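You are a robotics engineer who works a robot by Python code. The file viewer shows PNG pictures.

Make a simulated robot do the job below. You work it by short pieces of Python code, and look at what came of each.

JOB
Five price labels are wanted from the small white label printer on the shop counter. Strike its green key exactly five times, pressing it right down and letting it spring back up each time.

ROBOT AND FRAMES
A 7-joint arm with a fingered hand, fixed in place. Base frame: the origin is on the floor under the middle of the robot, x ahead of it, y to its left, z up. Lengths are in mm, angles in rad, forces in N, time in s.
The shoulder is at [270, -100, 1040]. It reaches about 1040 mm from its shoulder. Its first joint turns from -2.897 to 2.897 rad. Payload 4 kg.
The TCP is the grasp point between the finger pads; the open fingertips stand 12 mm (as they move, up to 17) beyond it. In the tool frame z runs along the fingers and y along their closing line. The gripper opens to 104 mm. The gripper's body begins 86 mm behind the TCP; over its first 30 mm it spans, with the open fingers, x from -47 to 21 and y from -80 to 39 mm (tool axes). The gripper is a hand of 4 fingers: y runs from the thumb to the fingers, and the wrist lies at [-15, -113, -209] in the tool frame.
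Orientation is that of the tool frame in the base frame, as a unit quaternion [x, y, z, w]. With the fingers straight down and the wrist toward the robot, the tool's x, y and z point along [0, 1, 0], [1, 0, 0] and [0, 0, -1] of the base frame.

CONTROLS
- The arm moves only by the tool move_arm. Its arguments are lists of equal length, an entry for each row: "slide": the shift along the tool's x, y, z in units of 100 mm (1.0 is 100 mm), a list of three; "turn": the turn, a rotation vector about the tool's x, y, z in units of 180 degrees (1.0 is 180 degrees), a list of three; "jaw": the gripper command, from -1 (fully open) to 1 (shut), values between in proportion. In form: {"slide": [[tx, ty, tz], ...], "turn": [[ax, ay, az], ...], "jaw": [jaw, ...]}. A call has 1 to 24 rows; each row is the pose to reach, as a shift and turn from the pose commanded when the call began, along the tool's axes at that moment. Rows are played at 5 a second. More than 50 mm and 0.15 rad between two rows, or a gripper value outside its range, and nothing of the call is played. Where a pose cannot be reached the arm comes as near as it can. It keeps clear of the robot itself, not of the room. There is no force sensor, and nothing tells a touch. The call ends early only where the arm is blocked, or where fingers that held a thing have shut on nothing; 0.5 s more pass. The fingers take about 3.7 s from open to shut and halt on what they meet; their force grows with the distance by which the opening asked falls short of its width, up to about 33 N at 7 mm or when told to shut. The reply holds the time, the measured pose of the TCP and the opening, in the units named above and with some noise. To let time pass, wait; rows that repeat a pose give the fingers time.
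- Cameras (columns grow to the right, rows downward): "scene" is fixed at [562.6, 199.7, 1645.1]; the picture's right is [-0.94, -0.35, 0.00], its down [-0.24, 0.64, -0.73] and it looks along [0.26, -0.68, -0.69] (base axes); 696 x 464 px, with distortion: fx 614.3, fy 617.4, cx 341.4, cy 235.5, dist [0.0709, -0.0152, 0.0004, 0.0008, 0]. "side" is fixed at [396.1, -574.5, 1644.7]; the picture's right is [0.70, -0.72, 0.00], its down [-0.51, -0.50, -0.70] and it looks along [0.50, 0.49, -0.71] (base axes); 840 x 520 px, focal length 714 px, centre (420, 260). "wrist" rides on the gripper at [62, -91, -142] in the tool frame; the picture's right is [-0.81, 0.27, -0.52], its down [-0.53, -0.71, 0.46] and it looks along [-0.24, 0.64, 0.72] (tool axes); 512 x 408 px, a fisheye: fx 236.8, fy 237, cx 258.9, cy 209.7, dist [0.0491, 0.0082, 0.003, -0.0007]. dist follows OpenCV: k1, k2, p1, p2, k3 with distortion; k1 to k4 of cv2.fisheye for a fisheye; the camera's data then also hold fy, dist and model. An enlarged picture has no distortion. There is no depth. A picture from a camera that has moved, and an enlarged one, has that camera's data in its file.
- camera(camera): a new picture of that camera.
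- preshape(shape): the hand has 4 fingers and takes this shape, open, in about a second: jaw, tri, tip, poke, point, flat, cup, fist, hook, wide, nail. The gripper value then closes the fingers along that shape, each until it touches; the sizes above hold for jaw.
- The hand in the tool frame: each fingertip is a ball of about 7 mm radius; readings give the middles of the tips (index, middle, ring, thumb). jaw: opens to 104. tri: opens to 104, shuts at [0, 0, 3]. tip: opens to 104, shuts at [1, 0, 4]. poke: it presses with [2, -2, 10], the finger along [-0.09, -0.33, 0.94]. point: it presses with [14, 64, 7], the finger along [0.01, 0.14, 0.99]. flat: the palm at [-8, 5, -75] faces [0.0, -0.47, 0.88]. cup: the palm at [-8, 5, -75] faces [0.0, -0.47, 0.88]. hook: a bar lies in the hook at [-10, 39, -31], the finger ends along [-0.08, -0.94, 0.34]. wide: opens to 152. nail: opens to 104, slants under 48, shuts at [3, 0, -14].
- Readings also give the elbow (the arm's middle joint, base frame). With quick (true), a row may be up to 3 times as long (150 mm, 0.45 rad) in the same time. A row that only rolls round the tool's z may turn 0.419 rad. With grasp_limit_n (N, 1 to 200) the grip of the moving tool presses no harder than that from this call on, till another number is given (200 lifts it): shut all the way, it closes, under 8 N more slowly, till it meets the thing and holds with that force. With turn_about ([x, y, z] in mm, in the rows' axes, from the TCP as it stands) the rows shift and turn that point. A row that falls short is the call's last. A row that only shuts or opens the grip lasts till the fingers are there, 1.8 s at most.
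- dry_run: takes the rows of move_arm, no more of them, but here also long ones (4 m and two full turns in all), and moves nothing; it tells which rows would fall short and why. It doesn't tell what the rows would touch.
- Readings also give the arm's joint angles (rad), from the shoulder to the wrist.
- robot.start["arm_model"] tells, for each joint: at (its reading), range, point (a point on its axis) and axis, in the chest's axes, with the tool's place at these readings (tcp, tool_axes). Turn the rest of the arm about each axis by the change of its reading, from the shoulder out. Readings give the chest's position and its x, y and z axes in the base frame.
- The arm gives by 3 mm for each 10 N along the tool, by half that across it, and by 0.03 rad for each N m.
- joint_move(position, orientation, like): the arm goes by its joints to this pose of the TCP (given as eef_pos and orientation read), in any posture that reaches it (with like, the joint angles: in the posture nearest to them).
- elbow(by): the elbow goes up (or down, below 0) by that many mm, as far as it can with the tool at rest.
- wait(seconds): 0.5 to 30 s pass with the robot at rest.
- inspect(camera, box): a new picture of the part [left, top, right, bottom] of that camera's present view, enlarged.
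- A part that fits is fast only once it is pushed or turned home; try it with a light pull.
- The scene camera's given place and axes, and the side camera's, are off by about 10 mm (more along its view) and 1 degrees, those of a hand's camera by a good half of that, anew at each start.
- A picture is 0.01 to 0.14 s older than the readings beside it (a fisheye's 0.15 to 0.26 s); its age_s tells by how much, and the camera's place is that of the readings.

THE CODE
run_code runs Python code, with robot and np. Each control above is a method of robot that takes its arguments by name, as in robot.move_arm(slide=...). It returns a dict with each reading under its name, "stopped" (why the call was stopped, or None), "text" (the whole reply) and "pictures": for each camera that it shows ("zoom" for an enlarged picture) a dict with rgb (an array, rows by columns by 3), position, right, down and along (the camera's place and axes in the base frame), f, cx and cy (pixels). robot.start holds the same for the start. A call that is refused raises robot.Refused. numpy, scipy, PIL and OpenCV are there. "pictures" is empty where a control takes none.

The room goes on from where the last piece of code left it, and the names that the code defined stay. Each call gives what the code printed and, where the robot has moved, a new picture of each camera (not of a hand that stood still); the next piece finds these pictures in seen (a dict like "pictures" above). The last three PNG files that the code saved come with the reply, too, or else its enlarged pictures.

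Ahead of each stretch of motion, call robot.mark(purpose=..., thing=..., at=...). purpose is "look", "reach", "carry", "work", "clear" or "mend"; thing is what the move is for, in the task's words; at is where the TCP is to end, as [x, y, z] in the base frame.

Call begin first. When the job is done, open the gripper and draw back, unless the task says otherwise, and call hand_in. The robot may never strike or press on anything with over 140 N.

Request:
begin()

```text
The code runs in /workdir/runs/start0.
clock: 0.0
eef_pos: [506.5, -316.6, 1152.3]
orientation: [0.708, 0.707, 0.001, -0.002]
gripper_width: 103.7
shape: jaw
fingertips: [[6.0, 57.2, 2.7], [-11.1, 58.6, 4.5], [-28.0, 58.7, 0.1], [-0.6, -59.7, 2.5]]
joint angles: [-0.016, -0.546, -0.712, 2.262, 0.08, 0.799, -0.752]
elbow: [73.7, -128.4, 1417.3]
chest position: [271.5, -1.7, 1038.9]
chest axes: [[1.0, -0.0002, -0.0012], [0.0002, 1.0, 0.0012], [0.0012, -0.0012, 1.0]]
at 0 s; pictures: scene, wrist, side
```

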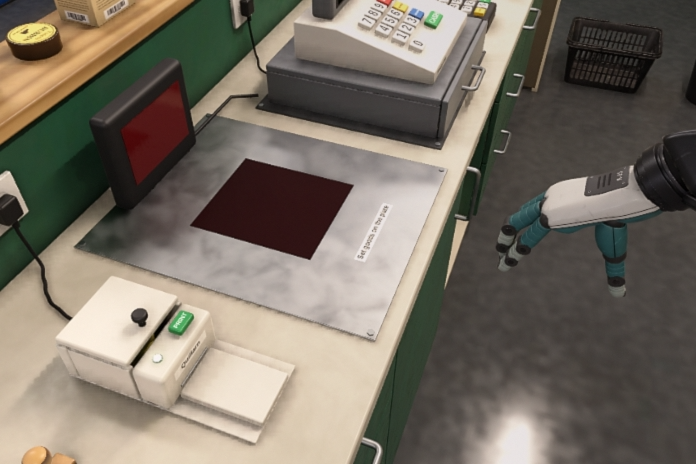

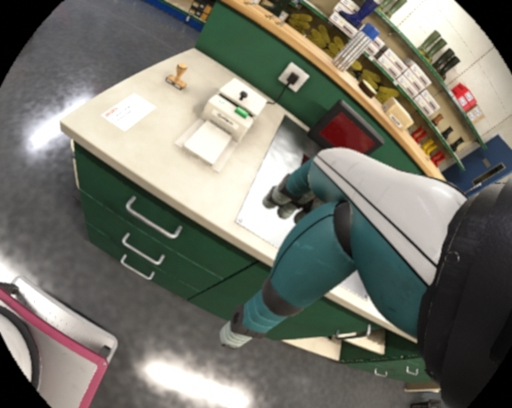

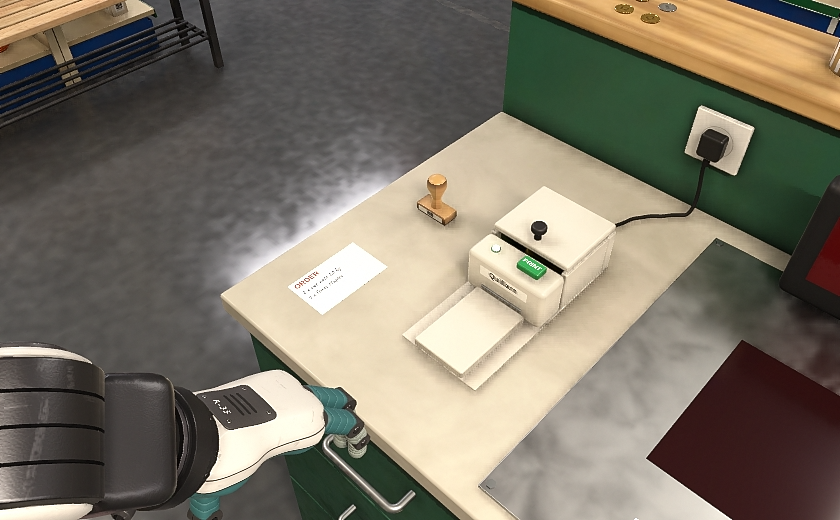

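```python
from PIL import Image
print(robot.start.keys())
for k,v in robot.start['pictures'].items():
    print(k,{a:b for a,b in v.items() if a!='rgb'})
print(robot.start['arm_model'])
z1=robot.inspect(camera='scene',box=[120,270,240,390])
z2=robot.inspect(camera='side',box=[460,200,600,340])
z3=robot.inspect(camera='side',box=[270,220,550,400])
for n,z in (('z1',z1),('z2',z2),('z3',z3)):
    p=z['pictures']['zoom']; print(p['rgb'].shape,{a:b for a,b in p.items() if a!='rgb'})
    Image.fromarray(p['rgb']).save(n+'.png')
```

```text
dict_keys(['stopped', 'text', 'clock', 'eef_pos', 'orientation', 'gripper_width', 'shape', 'fingertips', 'joint angles', 'elbow', 'chest position', 'chest axes', 'pictures', 'arm_model'])
scene {'position': array([ 562.6,  199.7, 1645.1]), 'right': array([-0.9358, -0.3524,  0.    ]), 'down': array([-0.242 ,  0.6428, -0.7268]), 'along': array([ 0.2561, -0.6802, -0.6868]), 'f': 614.3, 'cx': 341.4, 'cy': 235.5, 'fy': 617.4, 'dist': array([ 0.0709, -0.0152,  0.0004,  0.0008,  0.    ]), 'model': 'radial', 'age_s': 0.029}
wrist {'position': array([ 416.6, -255. , 1294.4]), 'right': array([ 0.2753, -0.8113,  0.5158]), 'down': array([-0.7143, -0.5317, -0.4551]), 'along': array([ 0.6435, -0.2431, -0.7258]), 'f': 236.8, 'cx': 258.9, 'cy': 209.7, 'fy': 237.0, 'dist': array([ 0.0491,  0.0082,  0.003 , -0.0007]), 'model': 'fisheye', 'age_s': 0.25}
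side {'position': array([ 396.1, -574.5, 1644.7]), 'right': array([ 0.6974, -0.7167,  0.    ]), 'down': array([-0.5118, -0.4981, -0.7   ]), 'along': array([ 0.5017,  0.4882, -0.7142]), 'f': 714.3, 'cx': 420.0, 'cy': 260.0, 'age_s': 0.039}
{'at': [-0.01536, -0.54594, -0.71192, 2.26142, 0.08081, 0.80006, -0.75294], 'range': [[-2.86234, 2.86234], [-1.46608, 2.05949], [-2.56563, 2.56563], [0.03491, 2.56563], [-2.86234, 2.86234], [-2.00713, 2.00713], [-3.00197, 3.00197]], 'point': [[-1.0, -98.9, -142.9], [-1.2, -98.8, 1.1], [-67.4, -99.6, 109.8], [-195.4, -127.5, 379.0], [-94.0, -203.2, 386.6], [120.1, -328.7, 325.3], [162.3, -328.8, 269.5]], 'axis': [[0.0012, -0.0012, -1.0], [-0.0154, 0.9999, -0.0012], [-0.5201, -0.007, 0.8541], [0.5462, 0.766, 0.3389], [0.8375, -0.491, -0.2398], [0.5458, 0.73, 0.4113], [0.6027, -0.001, -0.798]], 'slides': [False, False, False, False, False, False, False], 'tcp': [233.9, -314.0, 116.2], 'tool_axes': [[0.0003, 1.0, -0.0011], [1.0, -0.0003, 0.0011], [0.0011, -0.0011, -1.0]]}
(460, 696, 3) {'position': array([ 562.6,  199.7, 1645.1]), 'right': array([-0.9358, -0.3524,  0.    ]), 'down': array([-0.242 ,  0.6428, -0.7268]), 'along': array([ 0.2561, -0.6802, -0.6868]), 'f': 2377.9, 'cx': 968.2, 'cy': -131.7, 'age_s': 0.029}
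(520, 840, 3) {'position': array([ 396.1, -574.5, 1644.7]), 'right': array([ 0.6974, -0.7167,  0.    ]), 'down': array([-0.5118, -0.4981, -0.7   ]), 'along': array([ 0.5017,  0.4882, -0.7142]), 'f': 2653.3, 'cx': 11.4, 'cy': 222.9, 'age_s': 0.039}
(520, 840, 3) {'position': array([ 396.1, -574.5, 1644.7]), 'right': array([ 0.6974, -0.7167,  0.    ]), 'down': array([-0.5118, -0.4981, -0.7   ]), 'along': array([ 0.5017,  0.4882, -0.7142]), 'f': 2063.7, 'cx': 448.9, 'cy': 115.6, 'age_s': 0.039}
at 0 s; pictures: z1.png, z2.png, z3.png
```

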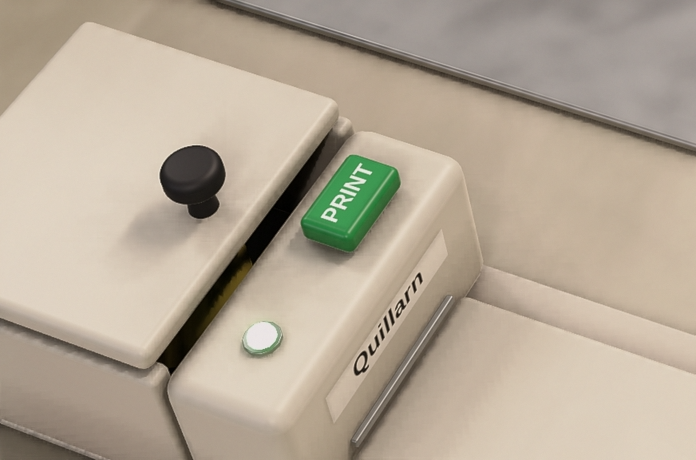

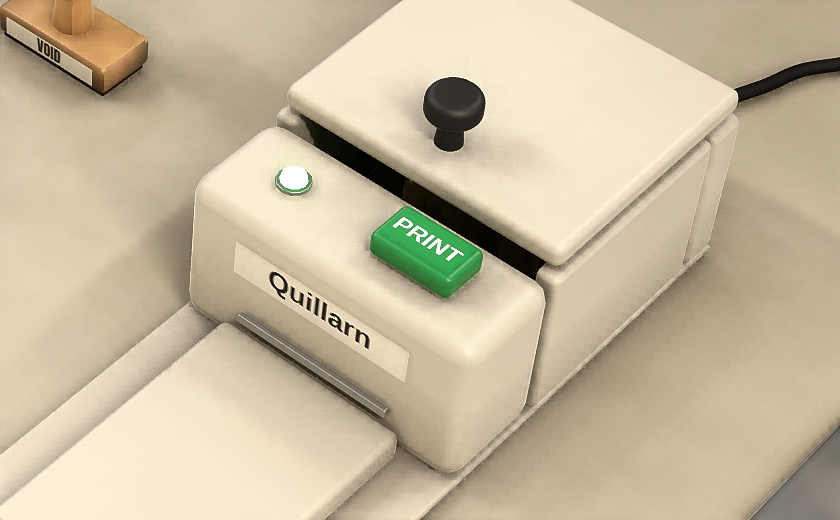

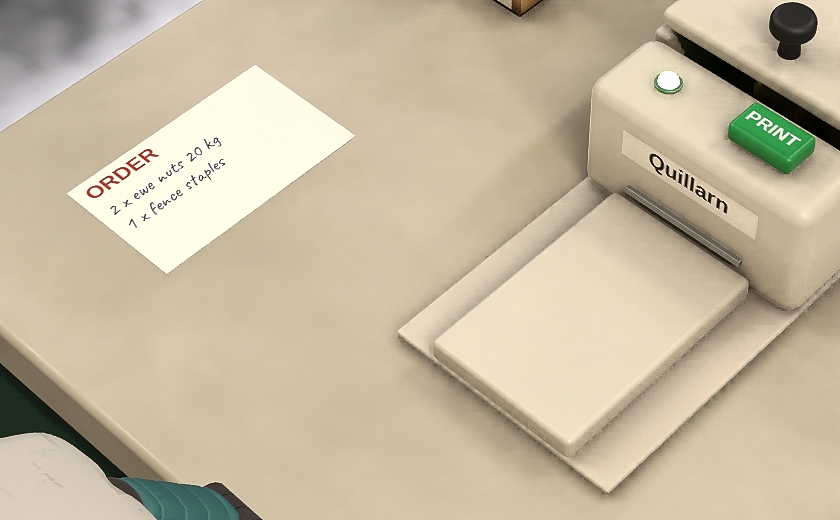

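```python
import cv2
from scipy.spatial.transform import Rotation as Rot
def ray(p,uv):
    u,v=uv
    K=np.array([[p['f'],0,p['cx']],[0,p.get('fy',p['f']),p['cy']],[0,0,1]])
    pt=np.array([[[u,v]]],float)
    if p.get('model')=='fisheye': x,y=cv2.fisheye.undistortPoints(pt,K,np.array(p['dist']))[0,0]
    elif 'dist' in p: x,y=cv2.undistortPoints(pt,K,np.array(p['dist']))[0,0]
    else: x,y=(u-p['cx'])/p['f'],(v-p['cy'])/p['f']
    d=x*p['right']+y*p['down']+p['along']
    return np.array(p['position']),d/np.linalg.norm(d)
def proj(p,X):
    d=np.array(X,float)-p['position']
    c=np.array([d@p['right'],d@p['down'],d@p['along']])
    K=np.array([[p['f'],0,p['cx']],[0,p.get('fy',p['f']),p['cy']],[0,0,1]])
    if p.get('model')=='fisheye': return cv2.fisheye.projectPoints(c.reshape(1,1,3),np.zeros(3),np.zeros(3),K,np.array(p['dist']))[0].ravel()
    return cv2.projectPoints(c.reshape(1,1,3),np.zeros(3),np.zeros(3),K,np.array(p.get('dist',np.zeros(5))))[0].ravel()
def tri(rays):
    A=np.zeros((3,3));b=np.zeros(3)
    for o,d in rays:
        M=np.eye(3)-np.outer(d,d);A+=M;b+=M@o
    X=np.linalg.solve(A,b)
    return X,[round(float(np.linalg.norm(np.cross(X-o,d))),1) for o,d in rays]
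P1=z1['pictures']['zoom'];P2=z2['pictures']['zoom']
for n,a,b in [('key',(349,195),(428,240)),('lamp',(262,336),(294,178)),('knob',(192,168),(454,97)),('lidFR',(335,103),(560,255)),('lidFL',(145,360),(290,93)),('slotL',(355,445),(240,316)),('slotR',(452,298),(387,413))]:
    print(n,tri([ray(P1,a),ray(P2,b)]))
z4=robot.inspect(camera='scene',box=[480,170,660,310])
z5=robot.inspect(camera='side',box=[260,360,400,480])
for n,z in (('z4',z4),('z5',z5)):
    p=z['pictures']['zoom']
    im=p['rgb'].copy()
    R=Rot.from_quat(z['orientation']).as_matrix()
    for t in z['fingertips']:
        X=np.array(z['eef_pos'])+R@np.array(t)
        uv=proj(p,X);print(n,X,uv)
        cv2.circle(im,tuple(int(round(q)) for q in uv),int(7*p['f']/((X-p['position'])@p['along'])),(255,0,0),1)
    Image.fromarray(im).save(n+'.png')
z6=robot.inspect(camera='wrist',box=[170,60,290,180])
Image.fromarray(z6['pictures']['zoom']['rgb']).save('z6.png')
```

```text
key (array([ 961.60674606, -227.2851253 ,  974.42918807]), [1.1, 1.1])
lamp (array([ 961.13407784, -168.16367061,  965.6203776 ]), [0.2, 0.2])
knob (array([1004.30188516, -202.61578439,  998.89109825]), [0.7, 0.7])
lidFR (array([ 989.95904045, -264.08403545,  972.88135092]), [0.6, 0.6])
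lidFL (array([ 988.86961711, -142.18590118,  972.46726706]), [0.3, 0.3])
slotL (array([ 935.5797042 , -168.69581014,  911.64029012]), [0.1, 0.1])
slotR (array([ 935.96666511, -237.80982398,  911.52918703]), [0.7, 0.7])
Traceback (most recent call last):
  File "code2", line 33, in <module>
    R=Rot.from_quat(z['orientation']).as_matrix()
                    ~^^^^^^^^^^^^^^^
KeyError: 'orientation'
at 0 s; pictures: 005_zoom.png, 006_zoom.png
```

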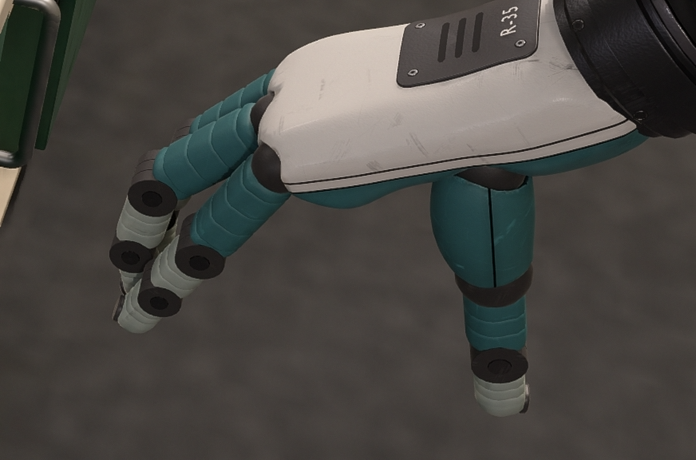

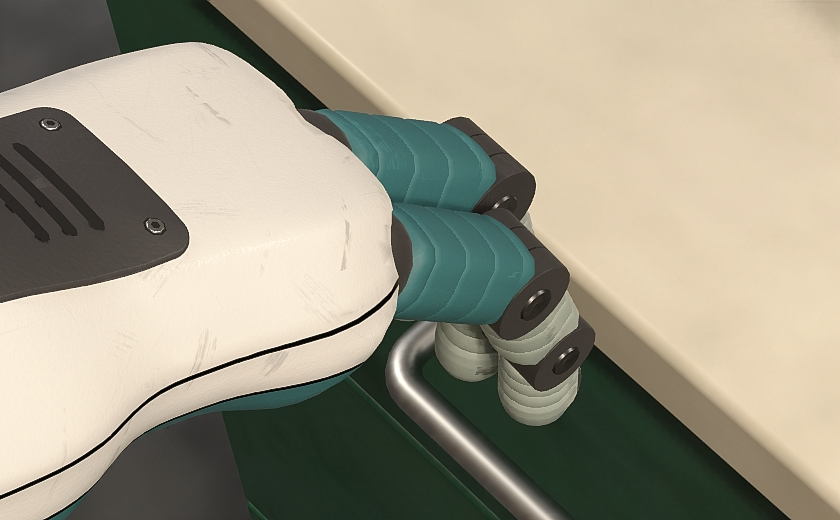

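```python
print(z4.keys())
S=robot.start
def overlay(p,st,name,extra=()):
    im=p['rgb'].copy()
    R=Rot.from_quat(st['orientation']).as_matrix()
    for t in st['fingertips']:
        X=np.array(st['eef_pos'])+R@np.array(t)
        uv=proj(p,X);print(name,X.round(1),uv.round(1))
        cv2.circle(im,tuple(int(round(q)) for q in uv),int(7*p['f']/((X-p['position'])@p['along'])),(255,0,0),1)
    for X in extra:
        uv=proj(p,X);print('extra',uv.round(1))
        cv2.drawMarker(im,tuple(int(round(q)) for q in uv),(0,0,255),cv2.MARKER_CROSS,12,1)
    Image.fromarray(im).save(name+'.png')
overlay(z4['pictures']['zoom'],S,'z4');overlay(z5['pictures']['zoom'],S,'z5')
z6=robot.inspect(camera='wrist',box=[180,70,280,170])
overlay(z6['pictures']['zoom'],S,'z6',[[961.6,-227.3,974.4],[1004.3,-202.6,998.9],[961.1,-168.2,965.6]])
```

```text
dict_keys(['stopped', 'text', '3.32 times; it has an f, cx and cy of its own', 'pictures'])
z4 [ 563.7 -310.7 1149.5] [130.3 309.5]
z4 [ 565.1 -327.8 1147.7] [134.  278.8]
z4 [ 565.2 -344.7 1152. ] [144.5 237.7]
z4 [ 446.8 -317.1 1149.9] [494.6 386.8]
z5 [ 563.7 -310.7 1149.5] [415.5 273.8]
z5 [ 565.1 -327.8 1147.7] [484.  332.2]
z5 [ 565.2 -344.7 1152. ] [546.  378.2]
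z5 [ 446.8 -317.1 1149.9] [-105.   746.1]
z6 [ 563.7 -310.7 1149.5] [450.3 636.9]
z6 [ 565.1 -327.8 1147.7] [509.6 679.3]
z6 [ 565.2 -344.7 1152. ] [582.  711.1]
z6 [ 446.8 -317.1 1149.9] [ 284.3 1239.4]
extra [333.2 230.8]
extra [341.2 138.6]
extra [239.  176.2]
at 0 s; pictures: z4.png, z5.png, z6.png
```

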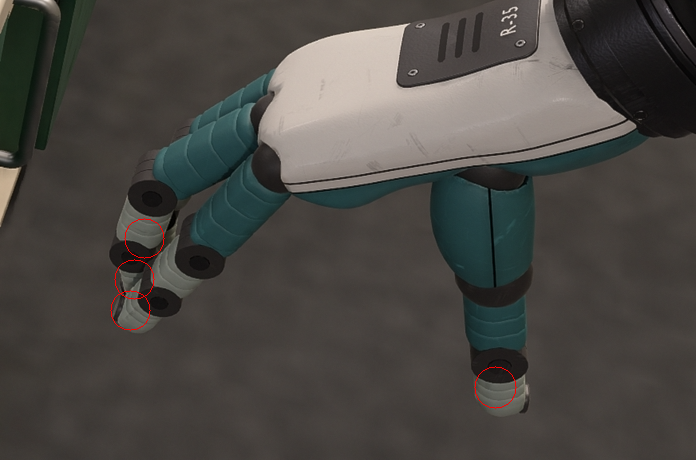

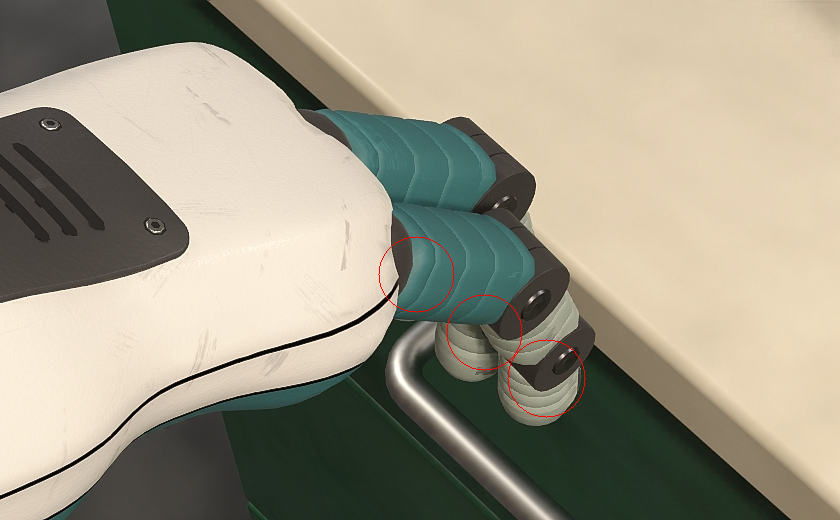

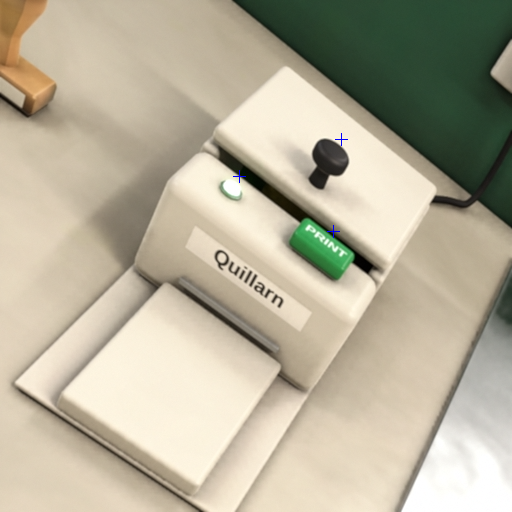

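```python
robot.mark(purpose='reach',thing='green key of the label printer',at=[960,-229,1020])
r=robot.preshape(shape='poke')
print(r['text'])
z4=robot.inspect(camera='scene',box=[480,160,690,310])
overlay(z4['pictures']['zoom'],r,'z4')
```

```text
clock: 1.6
eef_pos: [506.1, -316.4, 1152.7]
orientation: [0.708, 0.707, 0.001, -0.002]
gripper_width: 0.1
shape: poke
fingertips: [[0.7, 5.7, 5.1], [-8.6, -2.8, -44.9], [-24.7, -5.8, -50.4], [11.9, 0.7, -38.3]]
joint angles: [-0.016, -0.546, -0.712, 2.26, 0.08, 0.803, -0.752]
elbow: [73.7, -128.4, 1417.3]
chest position: [271.5, -1.6, 1038.9]
chest axes: [[1.0, 0.0, -0.0011], [0.0, 1.0, 0.0012], [0.0011, -0.0012, 1.0]]
z4 [ 511.8 -315.7 1147.6] [248.  350.7]
z4 [ 503.4 -325.2 1197.6] [310.7 237.9]
z4 [ 500.3 -341.3 1203. ] [328.4 198.4]
z4 [ 506.9 -304.7 1191. ] [288.9 288.7]
at 2 s; pictures: scene, wrist, side, z4.png
```

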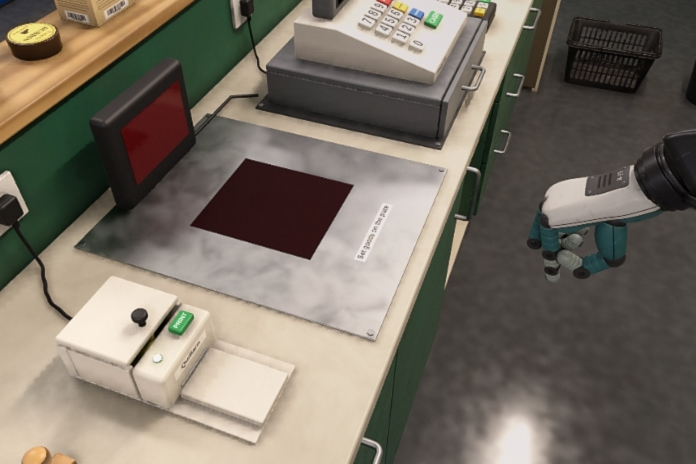

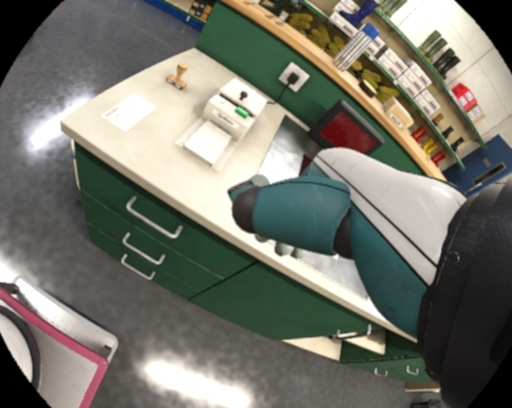

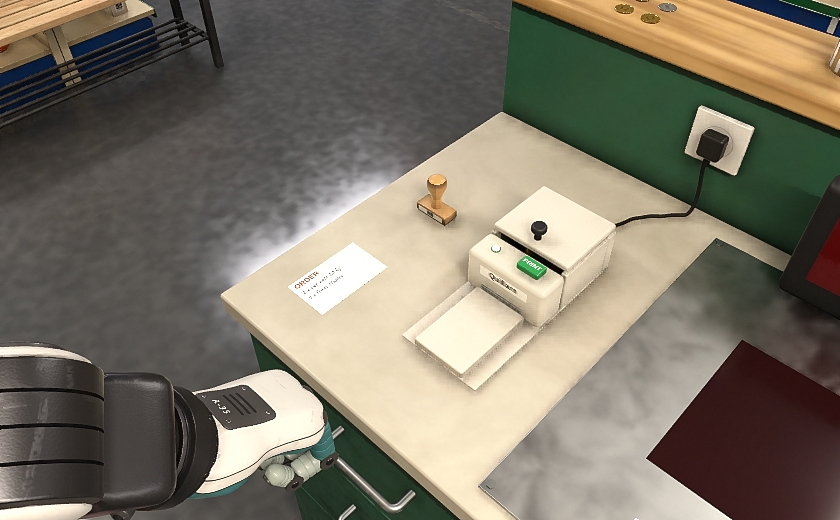

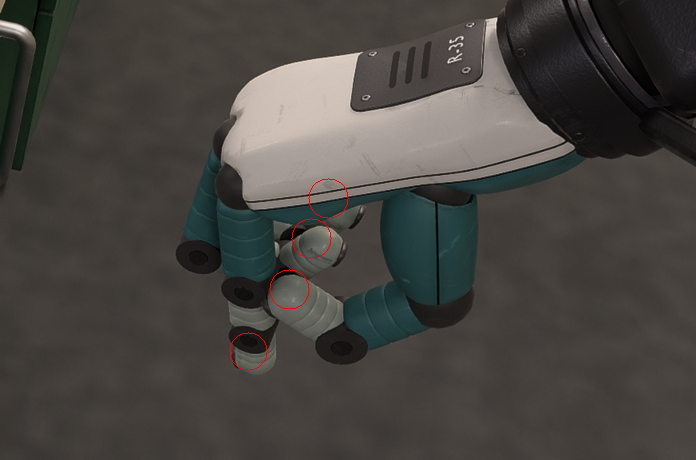

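```python
cmdP=(np.array(S['eef_pos'])+np.array(r['eef_pos']))/2; cmdR=Rot.from_quat(r['orientation'])
def rows(poses):
    sl=[(cmdR.inv().apply(p-cmdP)/100).tolist() for p,R in poses]
    tu=[((cmdR.inv()*R).as_rotvec()/np.pi).tolist() for p,R in poses]
    return dict(slide=sl,turn=tu,jaw=[-1]*len(poses))
def go(poses,**k):
    global cmdP,cmdR
    res=robot.move_arm(**rows(poses),**k)
    cmdP,cmdR=np.array(poses[-1][0]),poses[-1][1]
    return res
def tip(st): return np.array(st['eef_pos'])+Rot.from_quat(st['orientation']).apply(st['fingertips'][0])
R0=Rot.from_matrix(np.array([[0,1,0],[1,0,0],[0,0,-1]]).T)
Rg=Rot.from_euler('y',-10,degrees=True)*R0
key=np.array([961.,-227.5,974.4])
tipT=np.array([0.7,5.7,5.1])
goal=key+[0,0,7+27]-Rg.apply(tipT)
ctrl=goal+[-60,0,110]
N=17
ts=np.linspace(0,1,400)
B=((1-ts)**2)[:,None]*cmdP+(2*ts*(1-ts))[:,None]*ctrl+(ts**2)[:,None]*goal
L=np.r_[0,np.cumsum(np.linalg.norm(np.diff(B,axis=0),axis=1))]
poses=[]
dr=(cmdR.inv()*Rg).as_rotvec()
for i in range(1,N+1):
    u=i/N;s=3*u*u-2*u**3
    poses.append((np.array([np.interp(s*L[-1],L,B[:,j]) for j in range(3)]),cmdR*Rot.from_rotvec(dr*s)))
print(goal,L[-1])
d=robot.dry_run(**rows(poses));print(d['text'])
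```

```text
[ 954.5009901  -228.2        1012.43272493] 491.4635371403002
every row is in reach
fingertips at the last pose, as now bent (base frame): [[960.0, -226.0, 1011.0], [942.0, -236.0, 1058.0], [938.0, -252.0, 1063.0], [948.0, -215.0, 1052.0]]
at 2 s; pictures: scene, wrist, side
```

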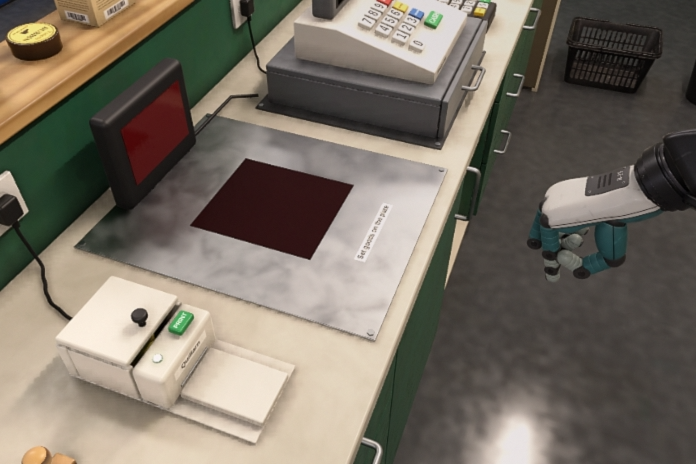

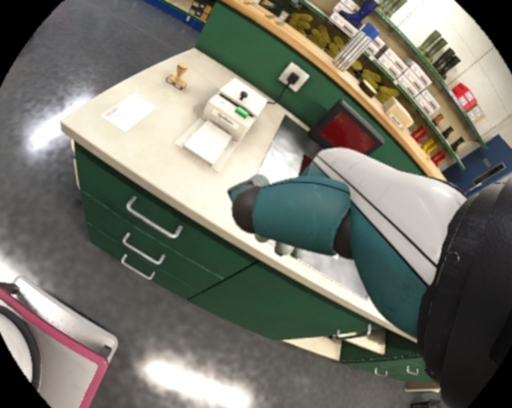

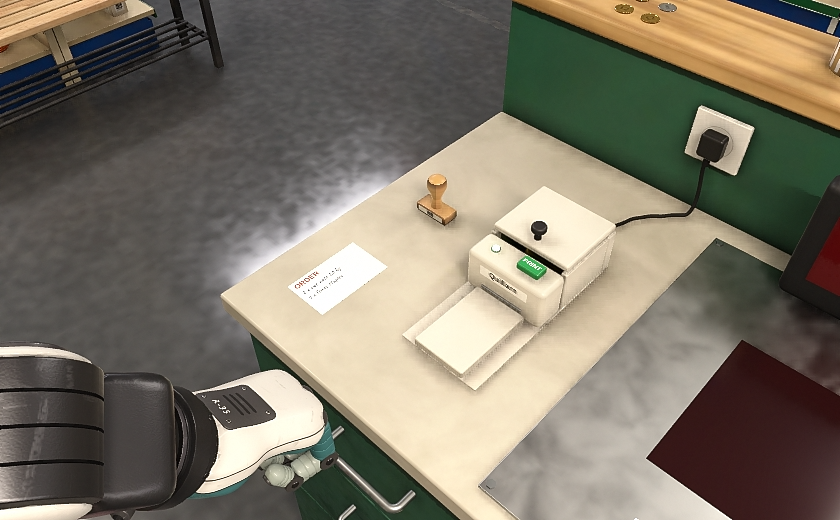

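```python
BS=[125,275,241,352]; BD=[462,210,602,297]
def zooms(st,tag,ov=True):
    a=robot.inspect(camera='scene',box=BS)['pictures']['zoom'];b=robot.inspect(camera='side',box=BD)['pictures']['zoom']
    if ov:
        s=dict(st);s['fingertips']=st['fingertips'][:1]
        overlay(a,s,tag+'a');overlay(b,s,tag+'b')
    else:
        Image.fromarray(a['rgb']).save(tag+'a.png');Image.fromarray(b['rgb']).save(tag+'b.png')
    return a,b
A0,B0=zooms(r,'ref',False)
robot.mark(purpose='reach',thing='green key of the label printer',at=goal.round(1).tolist())
r=go(poses);print(r['text'],tip(r))
A1,B1=zooms(r,'h')
```

```text
clock: 6.2
eef_pos: [954.6, -227.4, 1013.8]
orientation: [0.704, 0.705, 0.06, 0.062]
gripper_width: 0.1
shape: poke
fingertips: [[1.3, -0.3, 3.2], [-9.6, -4.4, -47.4], [-25.3, -7.0, -56.1], [5.9, -3.0, -41.3]]
joint angles: [-0.188, 0.539, -0.607, 1.749, 1.442, 0.456, -1.442]
elbow: [514.5, -77.1, 1385.1]
joints allow a turn about the tool's z of: [2.793, -2.618]
chest position: [272.7, -1.3, 1039.3]
chest axes: [[1.0, 0.0, -0.0018], [0.0, 1.0, 0.0009], [0.0018, -0.0009, 1.0]] [ 954.852984   -226.10912882 1010.59225146]
ha [ 954.9 -226.1 1010.6] [323.5 179.7]
hb [ 954.9 -226.1 1010.6] [412.3 225. ]
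at 6 s; pictures: scene, wrist, side, refb.png, ha.png, hb.png
```

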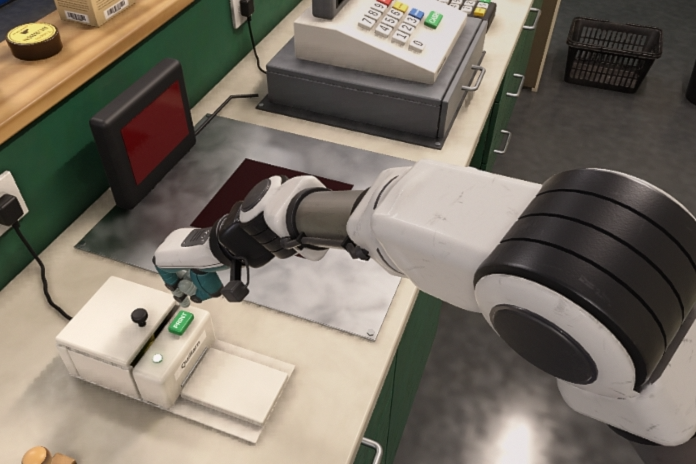

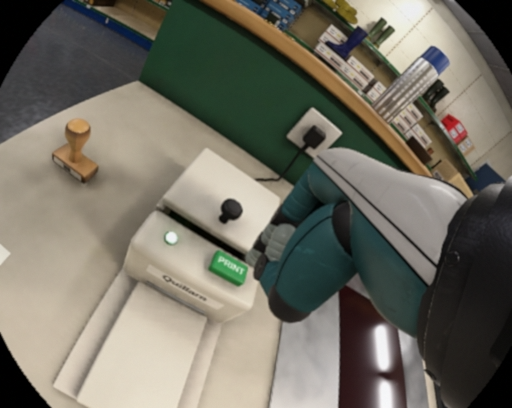

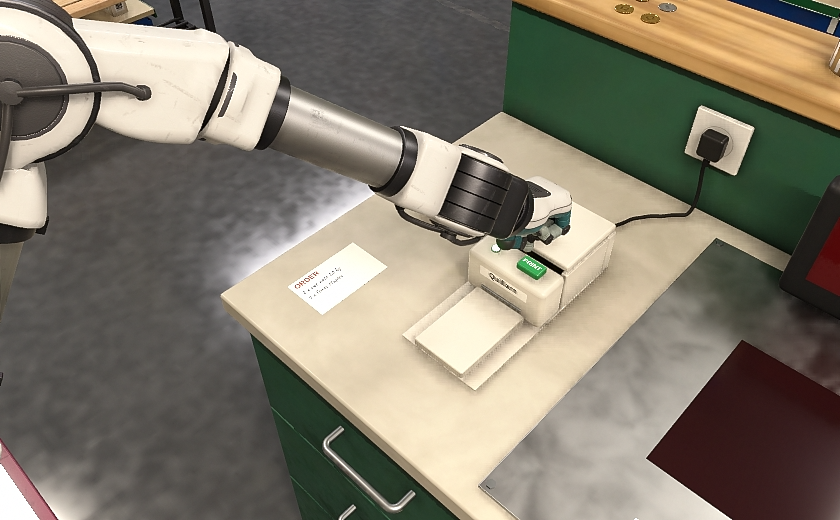

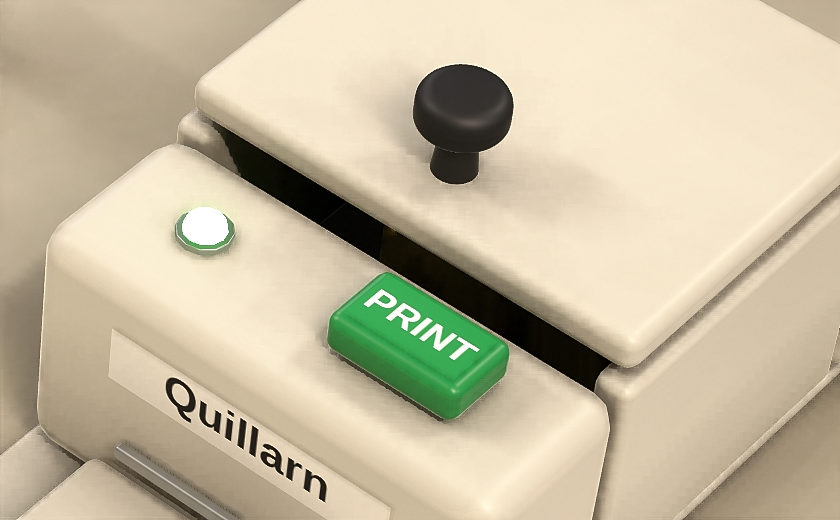

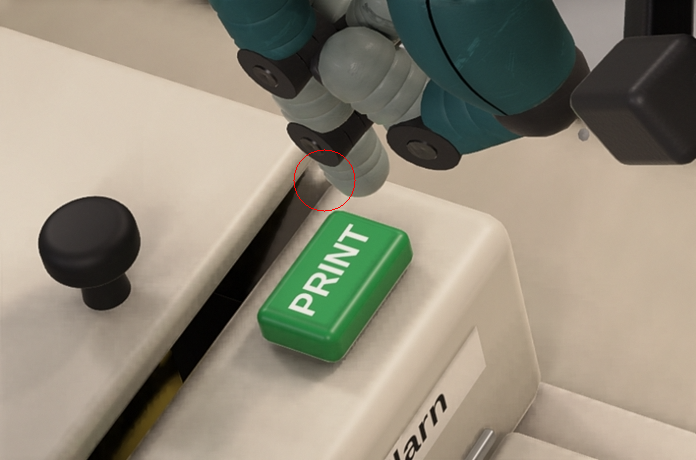

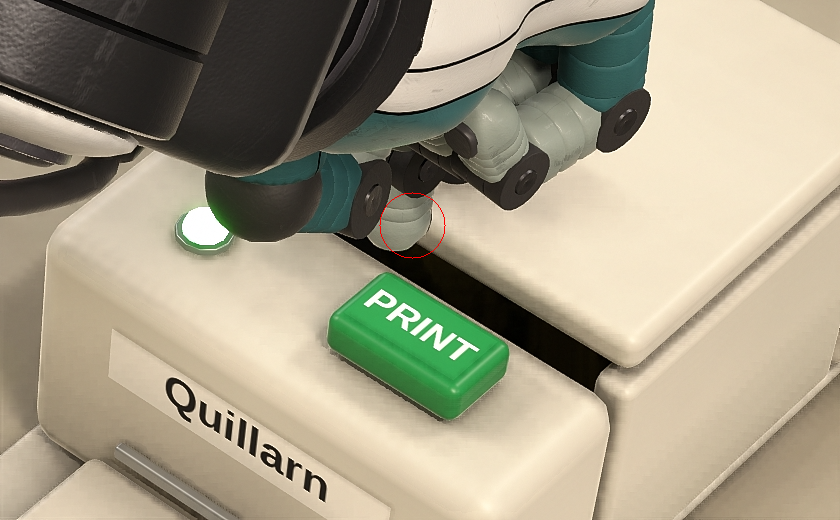

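```python
A1,B1=zooms(r,'h',False)
def crop(p,box,s=3):
    return Image.fromarray(p['rgb']).crop(box).resize(((box[2]-box[0])*s,(box[3]-box[1])*s),Image.LANCZOS)
crop(A1,(230,90,470,380)).save('ca.png');crop(B1,(300,150,540,440)).save('cb.png')
print('tip',tri([ray(A1,(358,166)),ray(B1,(398,219))]))
print('key',tri([ray(A1,(329,270)),ray(B1,(421,327))]))
W=robot.inspect(camera='wrist',box=[190,220,300,310])['pictures']['zoom']
s=dict(r);s['fingertips']=r['fingertips'][:1];overlay(W,s,'w',[key])
print({a:b for a,b in W.items() if a!='rgb'})
print(robot.dry_run(slide=[[0,0,0]],turn=[[0,0,0]],jaw=[-1])['text'])
```

```text
tip (array([ 945.87645396, -227.41290993, 1018.62924023]), [0.9, 0.9])
key (array([ 962.04897667, -227.43104428,  974.63514803]), [0.5, 0.5])
w [ 954.9 -226.1 1010.6] [316.3 199.2]
extra [227.3 260.2]
{'position': array([ 840.4, -164.1, 1139.1]), 'right': array([ 0.183 , -0.8073,  0.561 ]), 'down': array([-0.6232, -0.5366, -0.5689]), 'along': array([ 0.7603, -0.2454, -0.6013]), 'f': 1026.0, 'cx': 322.5, 'cy': -1.2, 'age_s': 0.241}
every row is in reach
fingertips at the last pose, as now bent (base frame): [[954.0, -225.0, 1012.0], [941.0, -236.0, 1060.0], [937.0, -252.0, 1069.0], [943.0, -221.0, 1055.0]]
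at 6 s; pictures: scene, wrist, side, ca.png, cb.png, w.png
```

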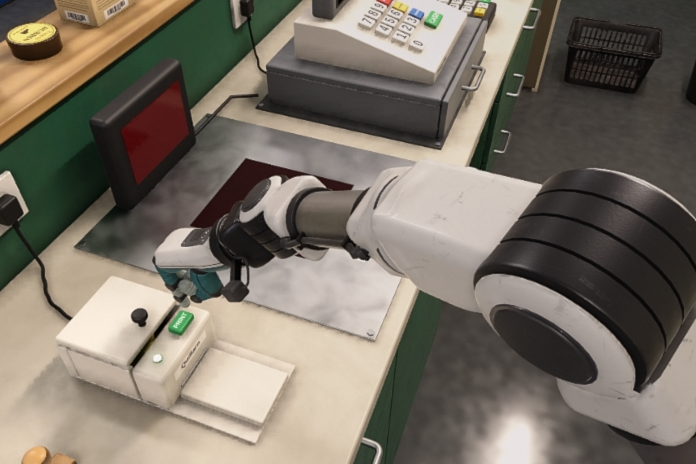

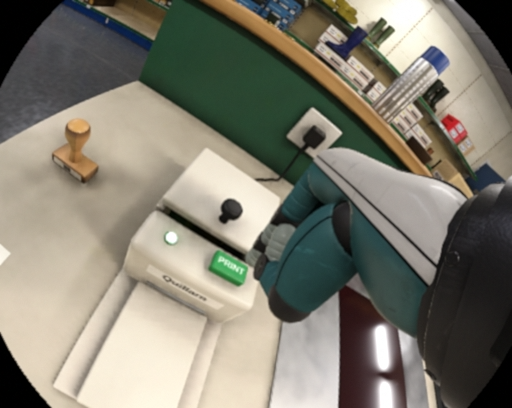

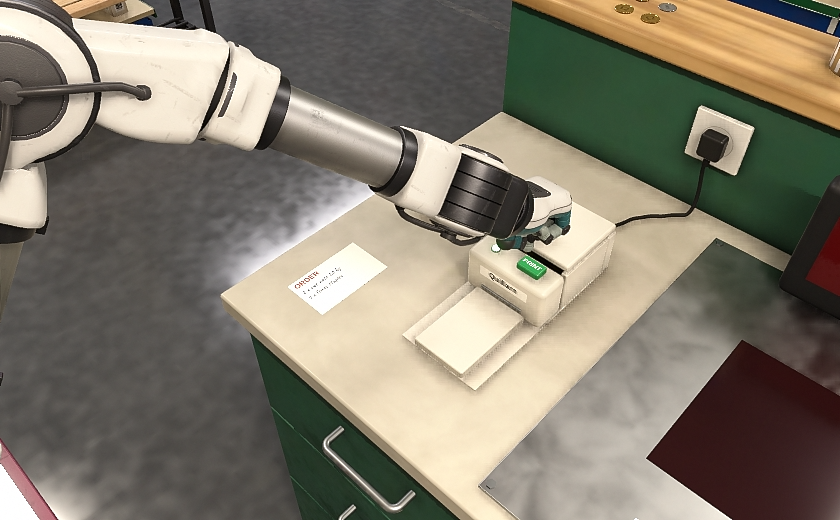

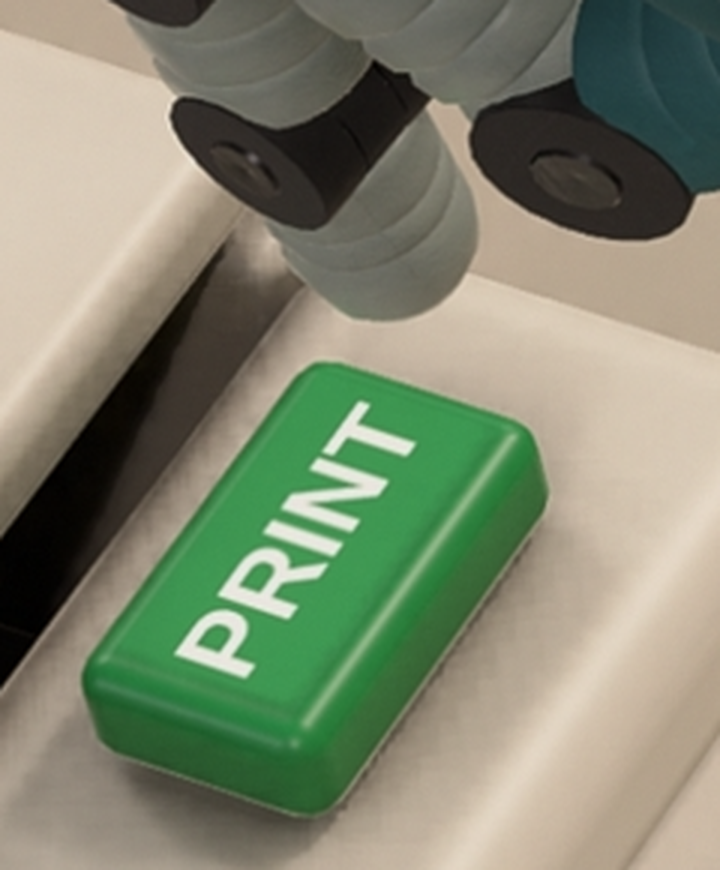

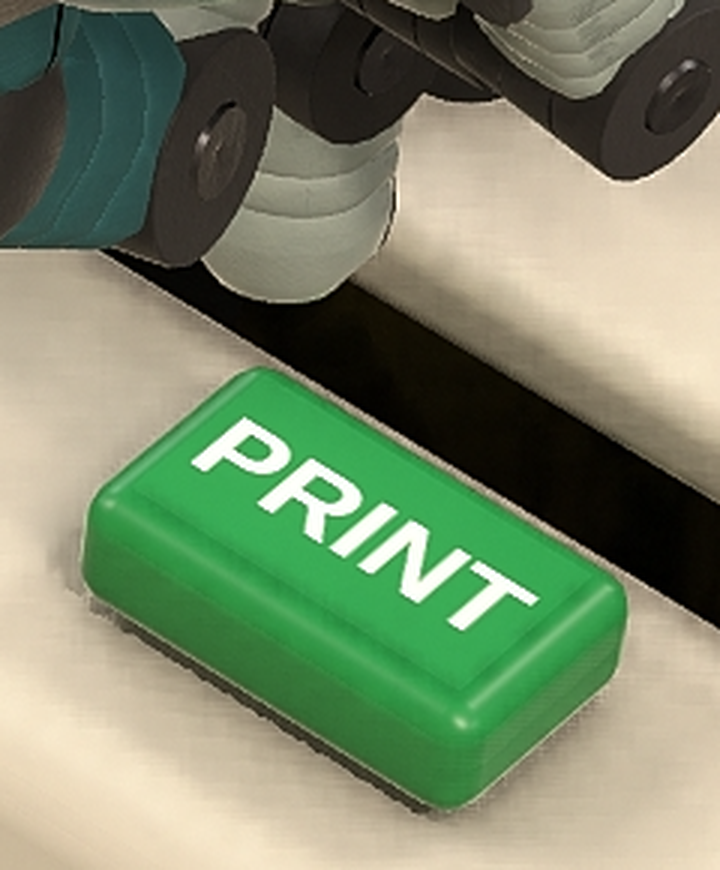

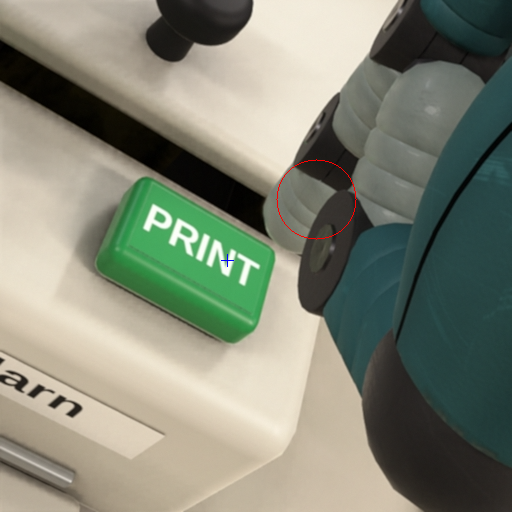

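```python
p0=cmdP.copy();hover=p0+[15.3,0,-27]
robot.mark(purpose='reach',thing='green key of the label printer',at=hover.round(1).tolist())
r=go([(p0+[7,0,-8],Rg),(p0+[13.5,0,-20],Rg),(hover,Rg)]);print(r['text'],tip(r),cmdP)
A2,B2=zooms(r,'h',False)
crop(A2,(230,90,470,380)).save('ca.png');crop(B2,(300,150,540,440)).save('cb.png')
W2=robot.inspect(camera='wrist',box=[205,215,315,305])['pictures']['zoom']
s=dict(r);s['fingertips']=r['fingertips'][:1];overlay(W2,s,'w')
```

```text
clock: 7.3
eef_pos: [967.7, -228.0, 988.5]
orientation: [0.704, 0.705, 0.06, 0.062]
gripper_width: 0.1
shape: poke
fingertips: [[1.3, -0.3, 3.2], [-9.6, -4.4, -47.4], [-25.3, -7.0, -56.1], [5.9, -3.0, -41.3]]
joint angles: [-0.155, 0.597, -0.565, 1.723, 1.522, 0.443, -1.508]
elbow: [537.6, -80.4, 1372.6]
joints allow a turn about the tool's z of: [2.793, -2.443]
chest position: [272.8, -1.3, 1039.3]
chest axes: [[1.0, 0.0, -0.0019], [0.0, 1.0, 0.0009], [0.0019, -0.0009, 1.0]] [ 967.952984   -226.70912882  985.29225146] [ 969.8009901  -228.2         985.43272493]
w [ 968.  -226.7  985.3] [247.5 234.3]
at 7 s; pictures: scene, wrist, side, ca.png, cb.png, w.png
```

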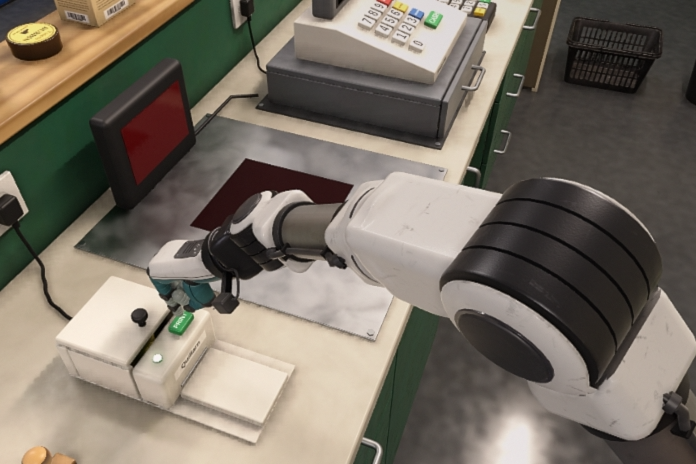

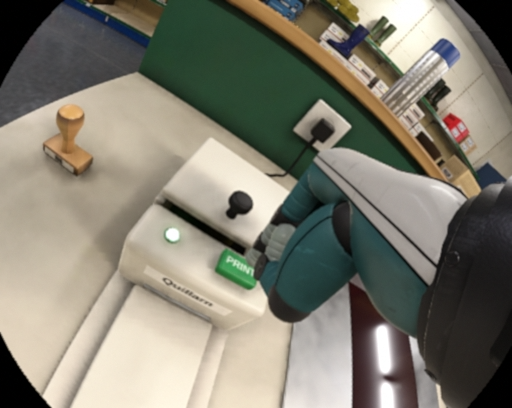

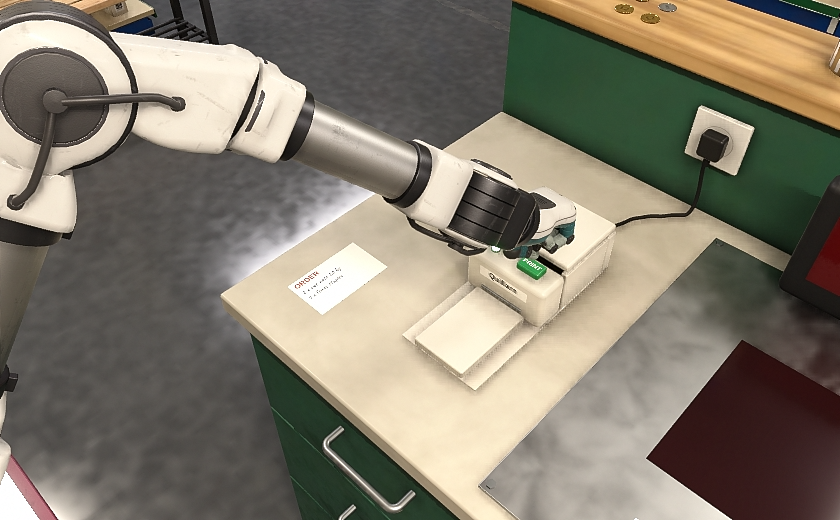

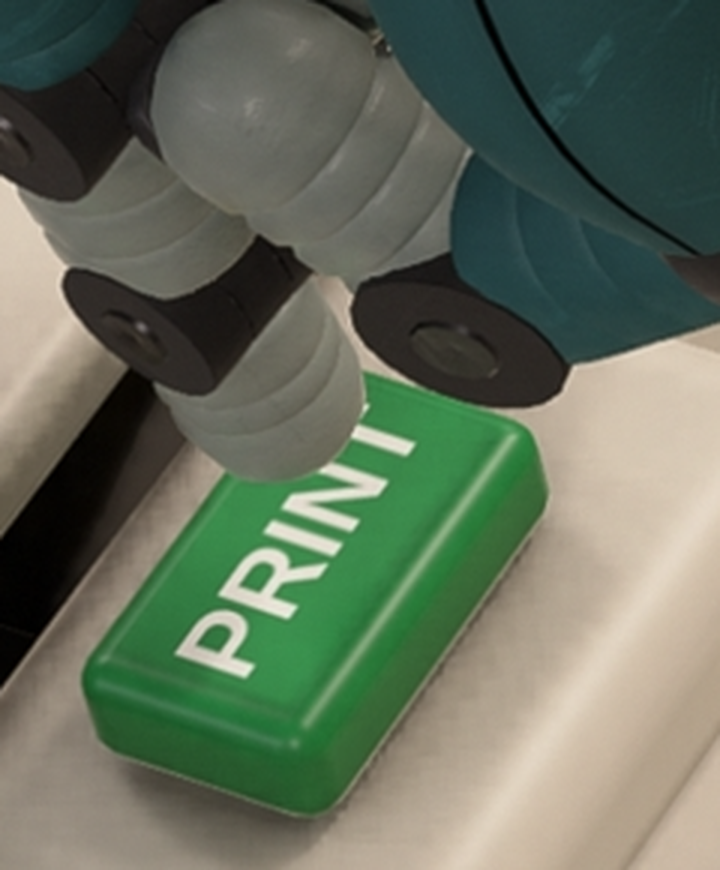

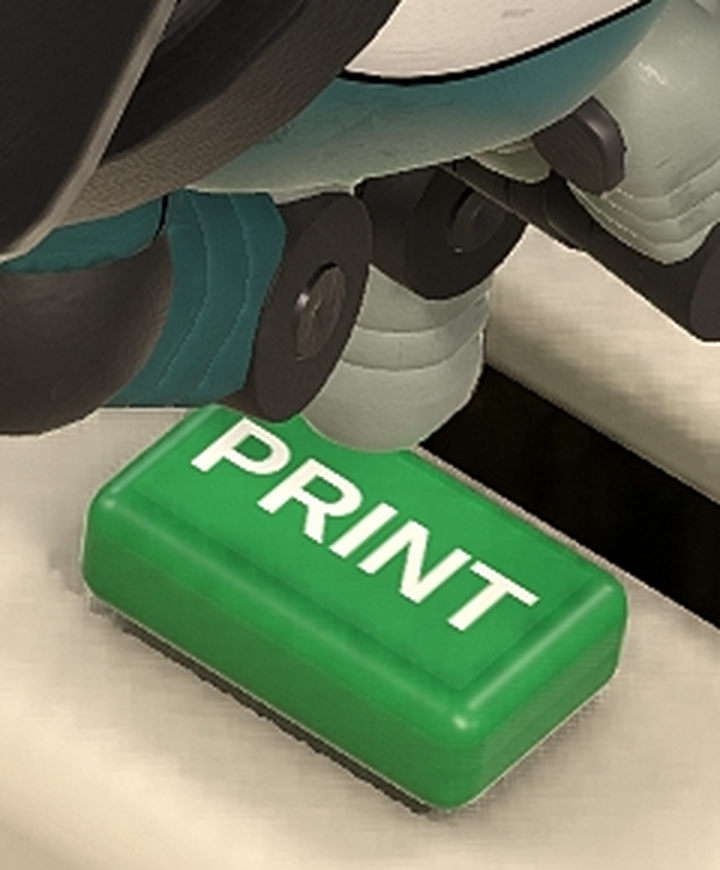

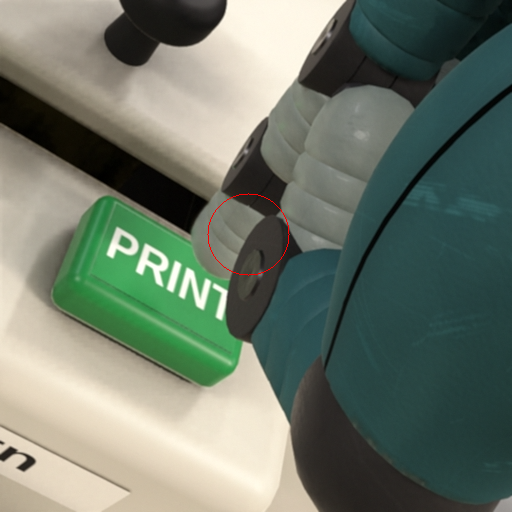

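```python
ca=lambda u,v:(230+u/3,90+v/3); cb=lambda u,v:(300+u/3,150+v/3)
print('tip',tri([ray(A2,ca(274,392)),ray(B2,cb(384,359))]))
print('keytop',tri([ray(A2,ca(309,555)),ray(B2,cb(358,546))]))
print('P foot',tri([ray(A2,ca(250,671)),ray(B2,cb(200,468))]))
print('T foot',tri([ray(A2,ca(412,448)),ray(B2,cb(456,626))]))
def onplane(p,uv,ax,val):
    o,d=ray(p,uv);return o+d*(val-o[ax])/d[ax]
for uv in [(260,640),(250,690),(245,705)]:
    print(uv,onplane(B2,cb(*uv),0,950.),onplane(B2,cb(*uv),0,952.))
print('lamp',tri([ray(P1,(262,340)),ray(P2,(294,183))]))
```

```text
tip (array([ 960.566312  , -227.5762498 ,  993.21696459]), [0.8, 0.8])
keytop (array([ 961.44270375, -227.44519744,  973.30023218]), [0.7, 0.7])
P foot (array([ 958.60344701, -215.03731379,  974.83056868]), [0.6, 0.6])
T foot (array([ 958.55936764, -238.35985641,  974.99847585]), [0.8, 0.8])
(260, 640) [ 950.         -228.0881124   973.24073254] [ 952.         -226.83730219  970.81625423]
(250, 690) [ 950.         -227.89724145  967.83097278] [ 952.         -226.64574205  965.38696113]
(245, 705) [ 950.         -227.67188769  966.07473451] [ 952.         -226.41957459  963.6243815 ]
lamp (array([ 961.64972463, -168.15350736,  962.85029237]), [0.0, 0.0])
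at 7 s; pictures: none, as the robot has not moved
```

```python
hover=cmdP.copy()+[0.5,0,0]
bottom=hover+[0,0,-20]
robot.mark(purpose='work',thing='green key of the label printer',at=bottom.round(1).tolist())
r=go([(hover+[0,0,-7],Rg),(hover+[0,0,-13],Rg),(hover+[0,0,-17],Rg),(bottom,Rg)]);print(r['text'],tip(r),cmdP)
A3,B3=zooms(r,'h',False)
crop(A3,(230,90,470,380)).save('ca.png');crop(B3,(300,150,540,440)).save('cb.png')
W3=robot.inspect(camera='wrist',box=[205,215,315,305])['pictures']['zoom']
Image.fromarray(W3['rgb']).save('w.png')
```

```text
clock: 8.4
eef_pos: [969.5, -227.5, 973.0]
orientation: [0.703, 0.706, 0.061, 0.064]
gripper_width: 0.1
shape: poke
fingertips: [[2.6, -0.9, 3.2], [-9.6, -4.4, -47.4], [-25.3, -7.0, -56.1], [5.9, -3.0, -41.3]]
joint angles: [-0.136, 0.616, -0.538, 1.737, 1.607, 0.431, -1.599]
elbow: [545.9, -81.3, 1368.5]
joints allow a turn about the tool's z of: [0.349, -2.618]
chest position: [272.5, -1.1, 1039.4]
chest axes: [[1.0, 0.0, -0.0016], [0.0, 1.0, 0.0008], [0.0016, -0.0008, 1.0]] [ 969.16742205 -224.91650737  969.67961482] [ 970.3009901  -228.2         965.43272493]
at 8 s; pictures: scene, wrist, side, ca.png, cb.png, w.png
```

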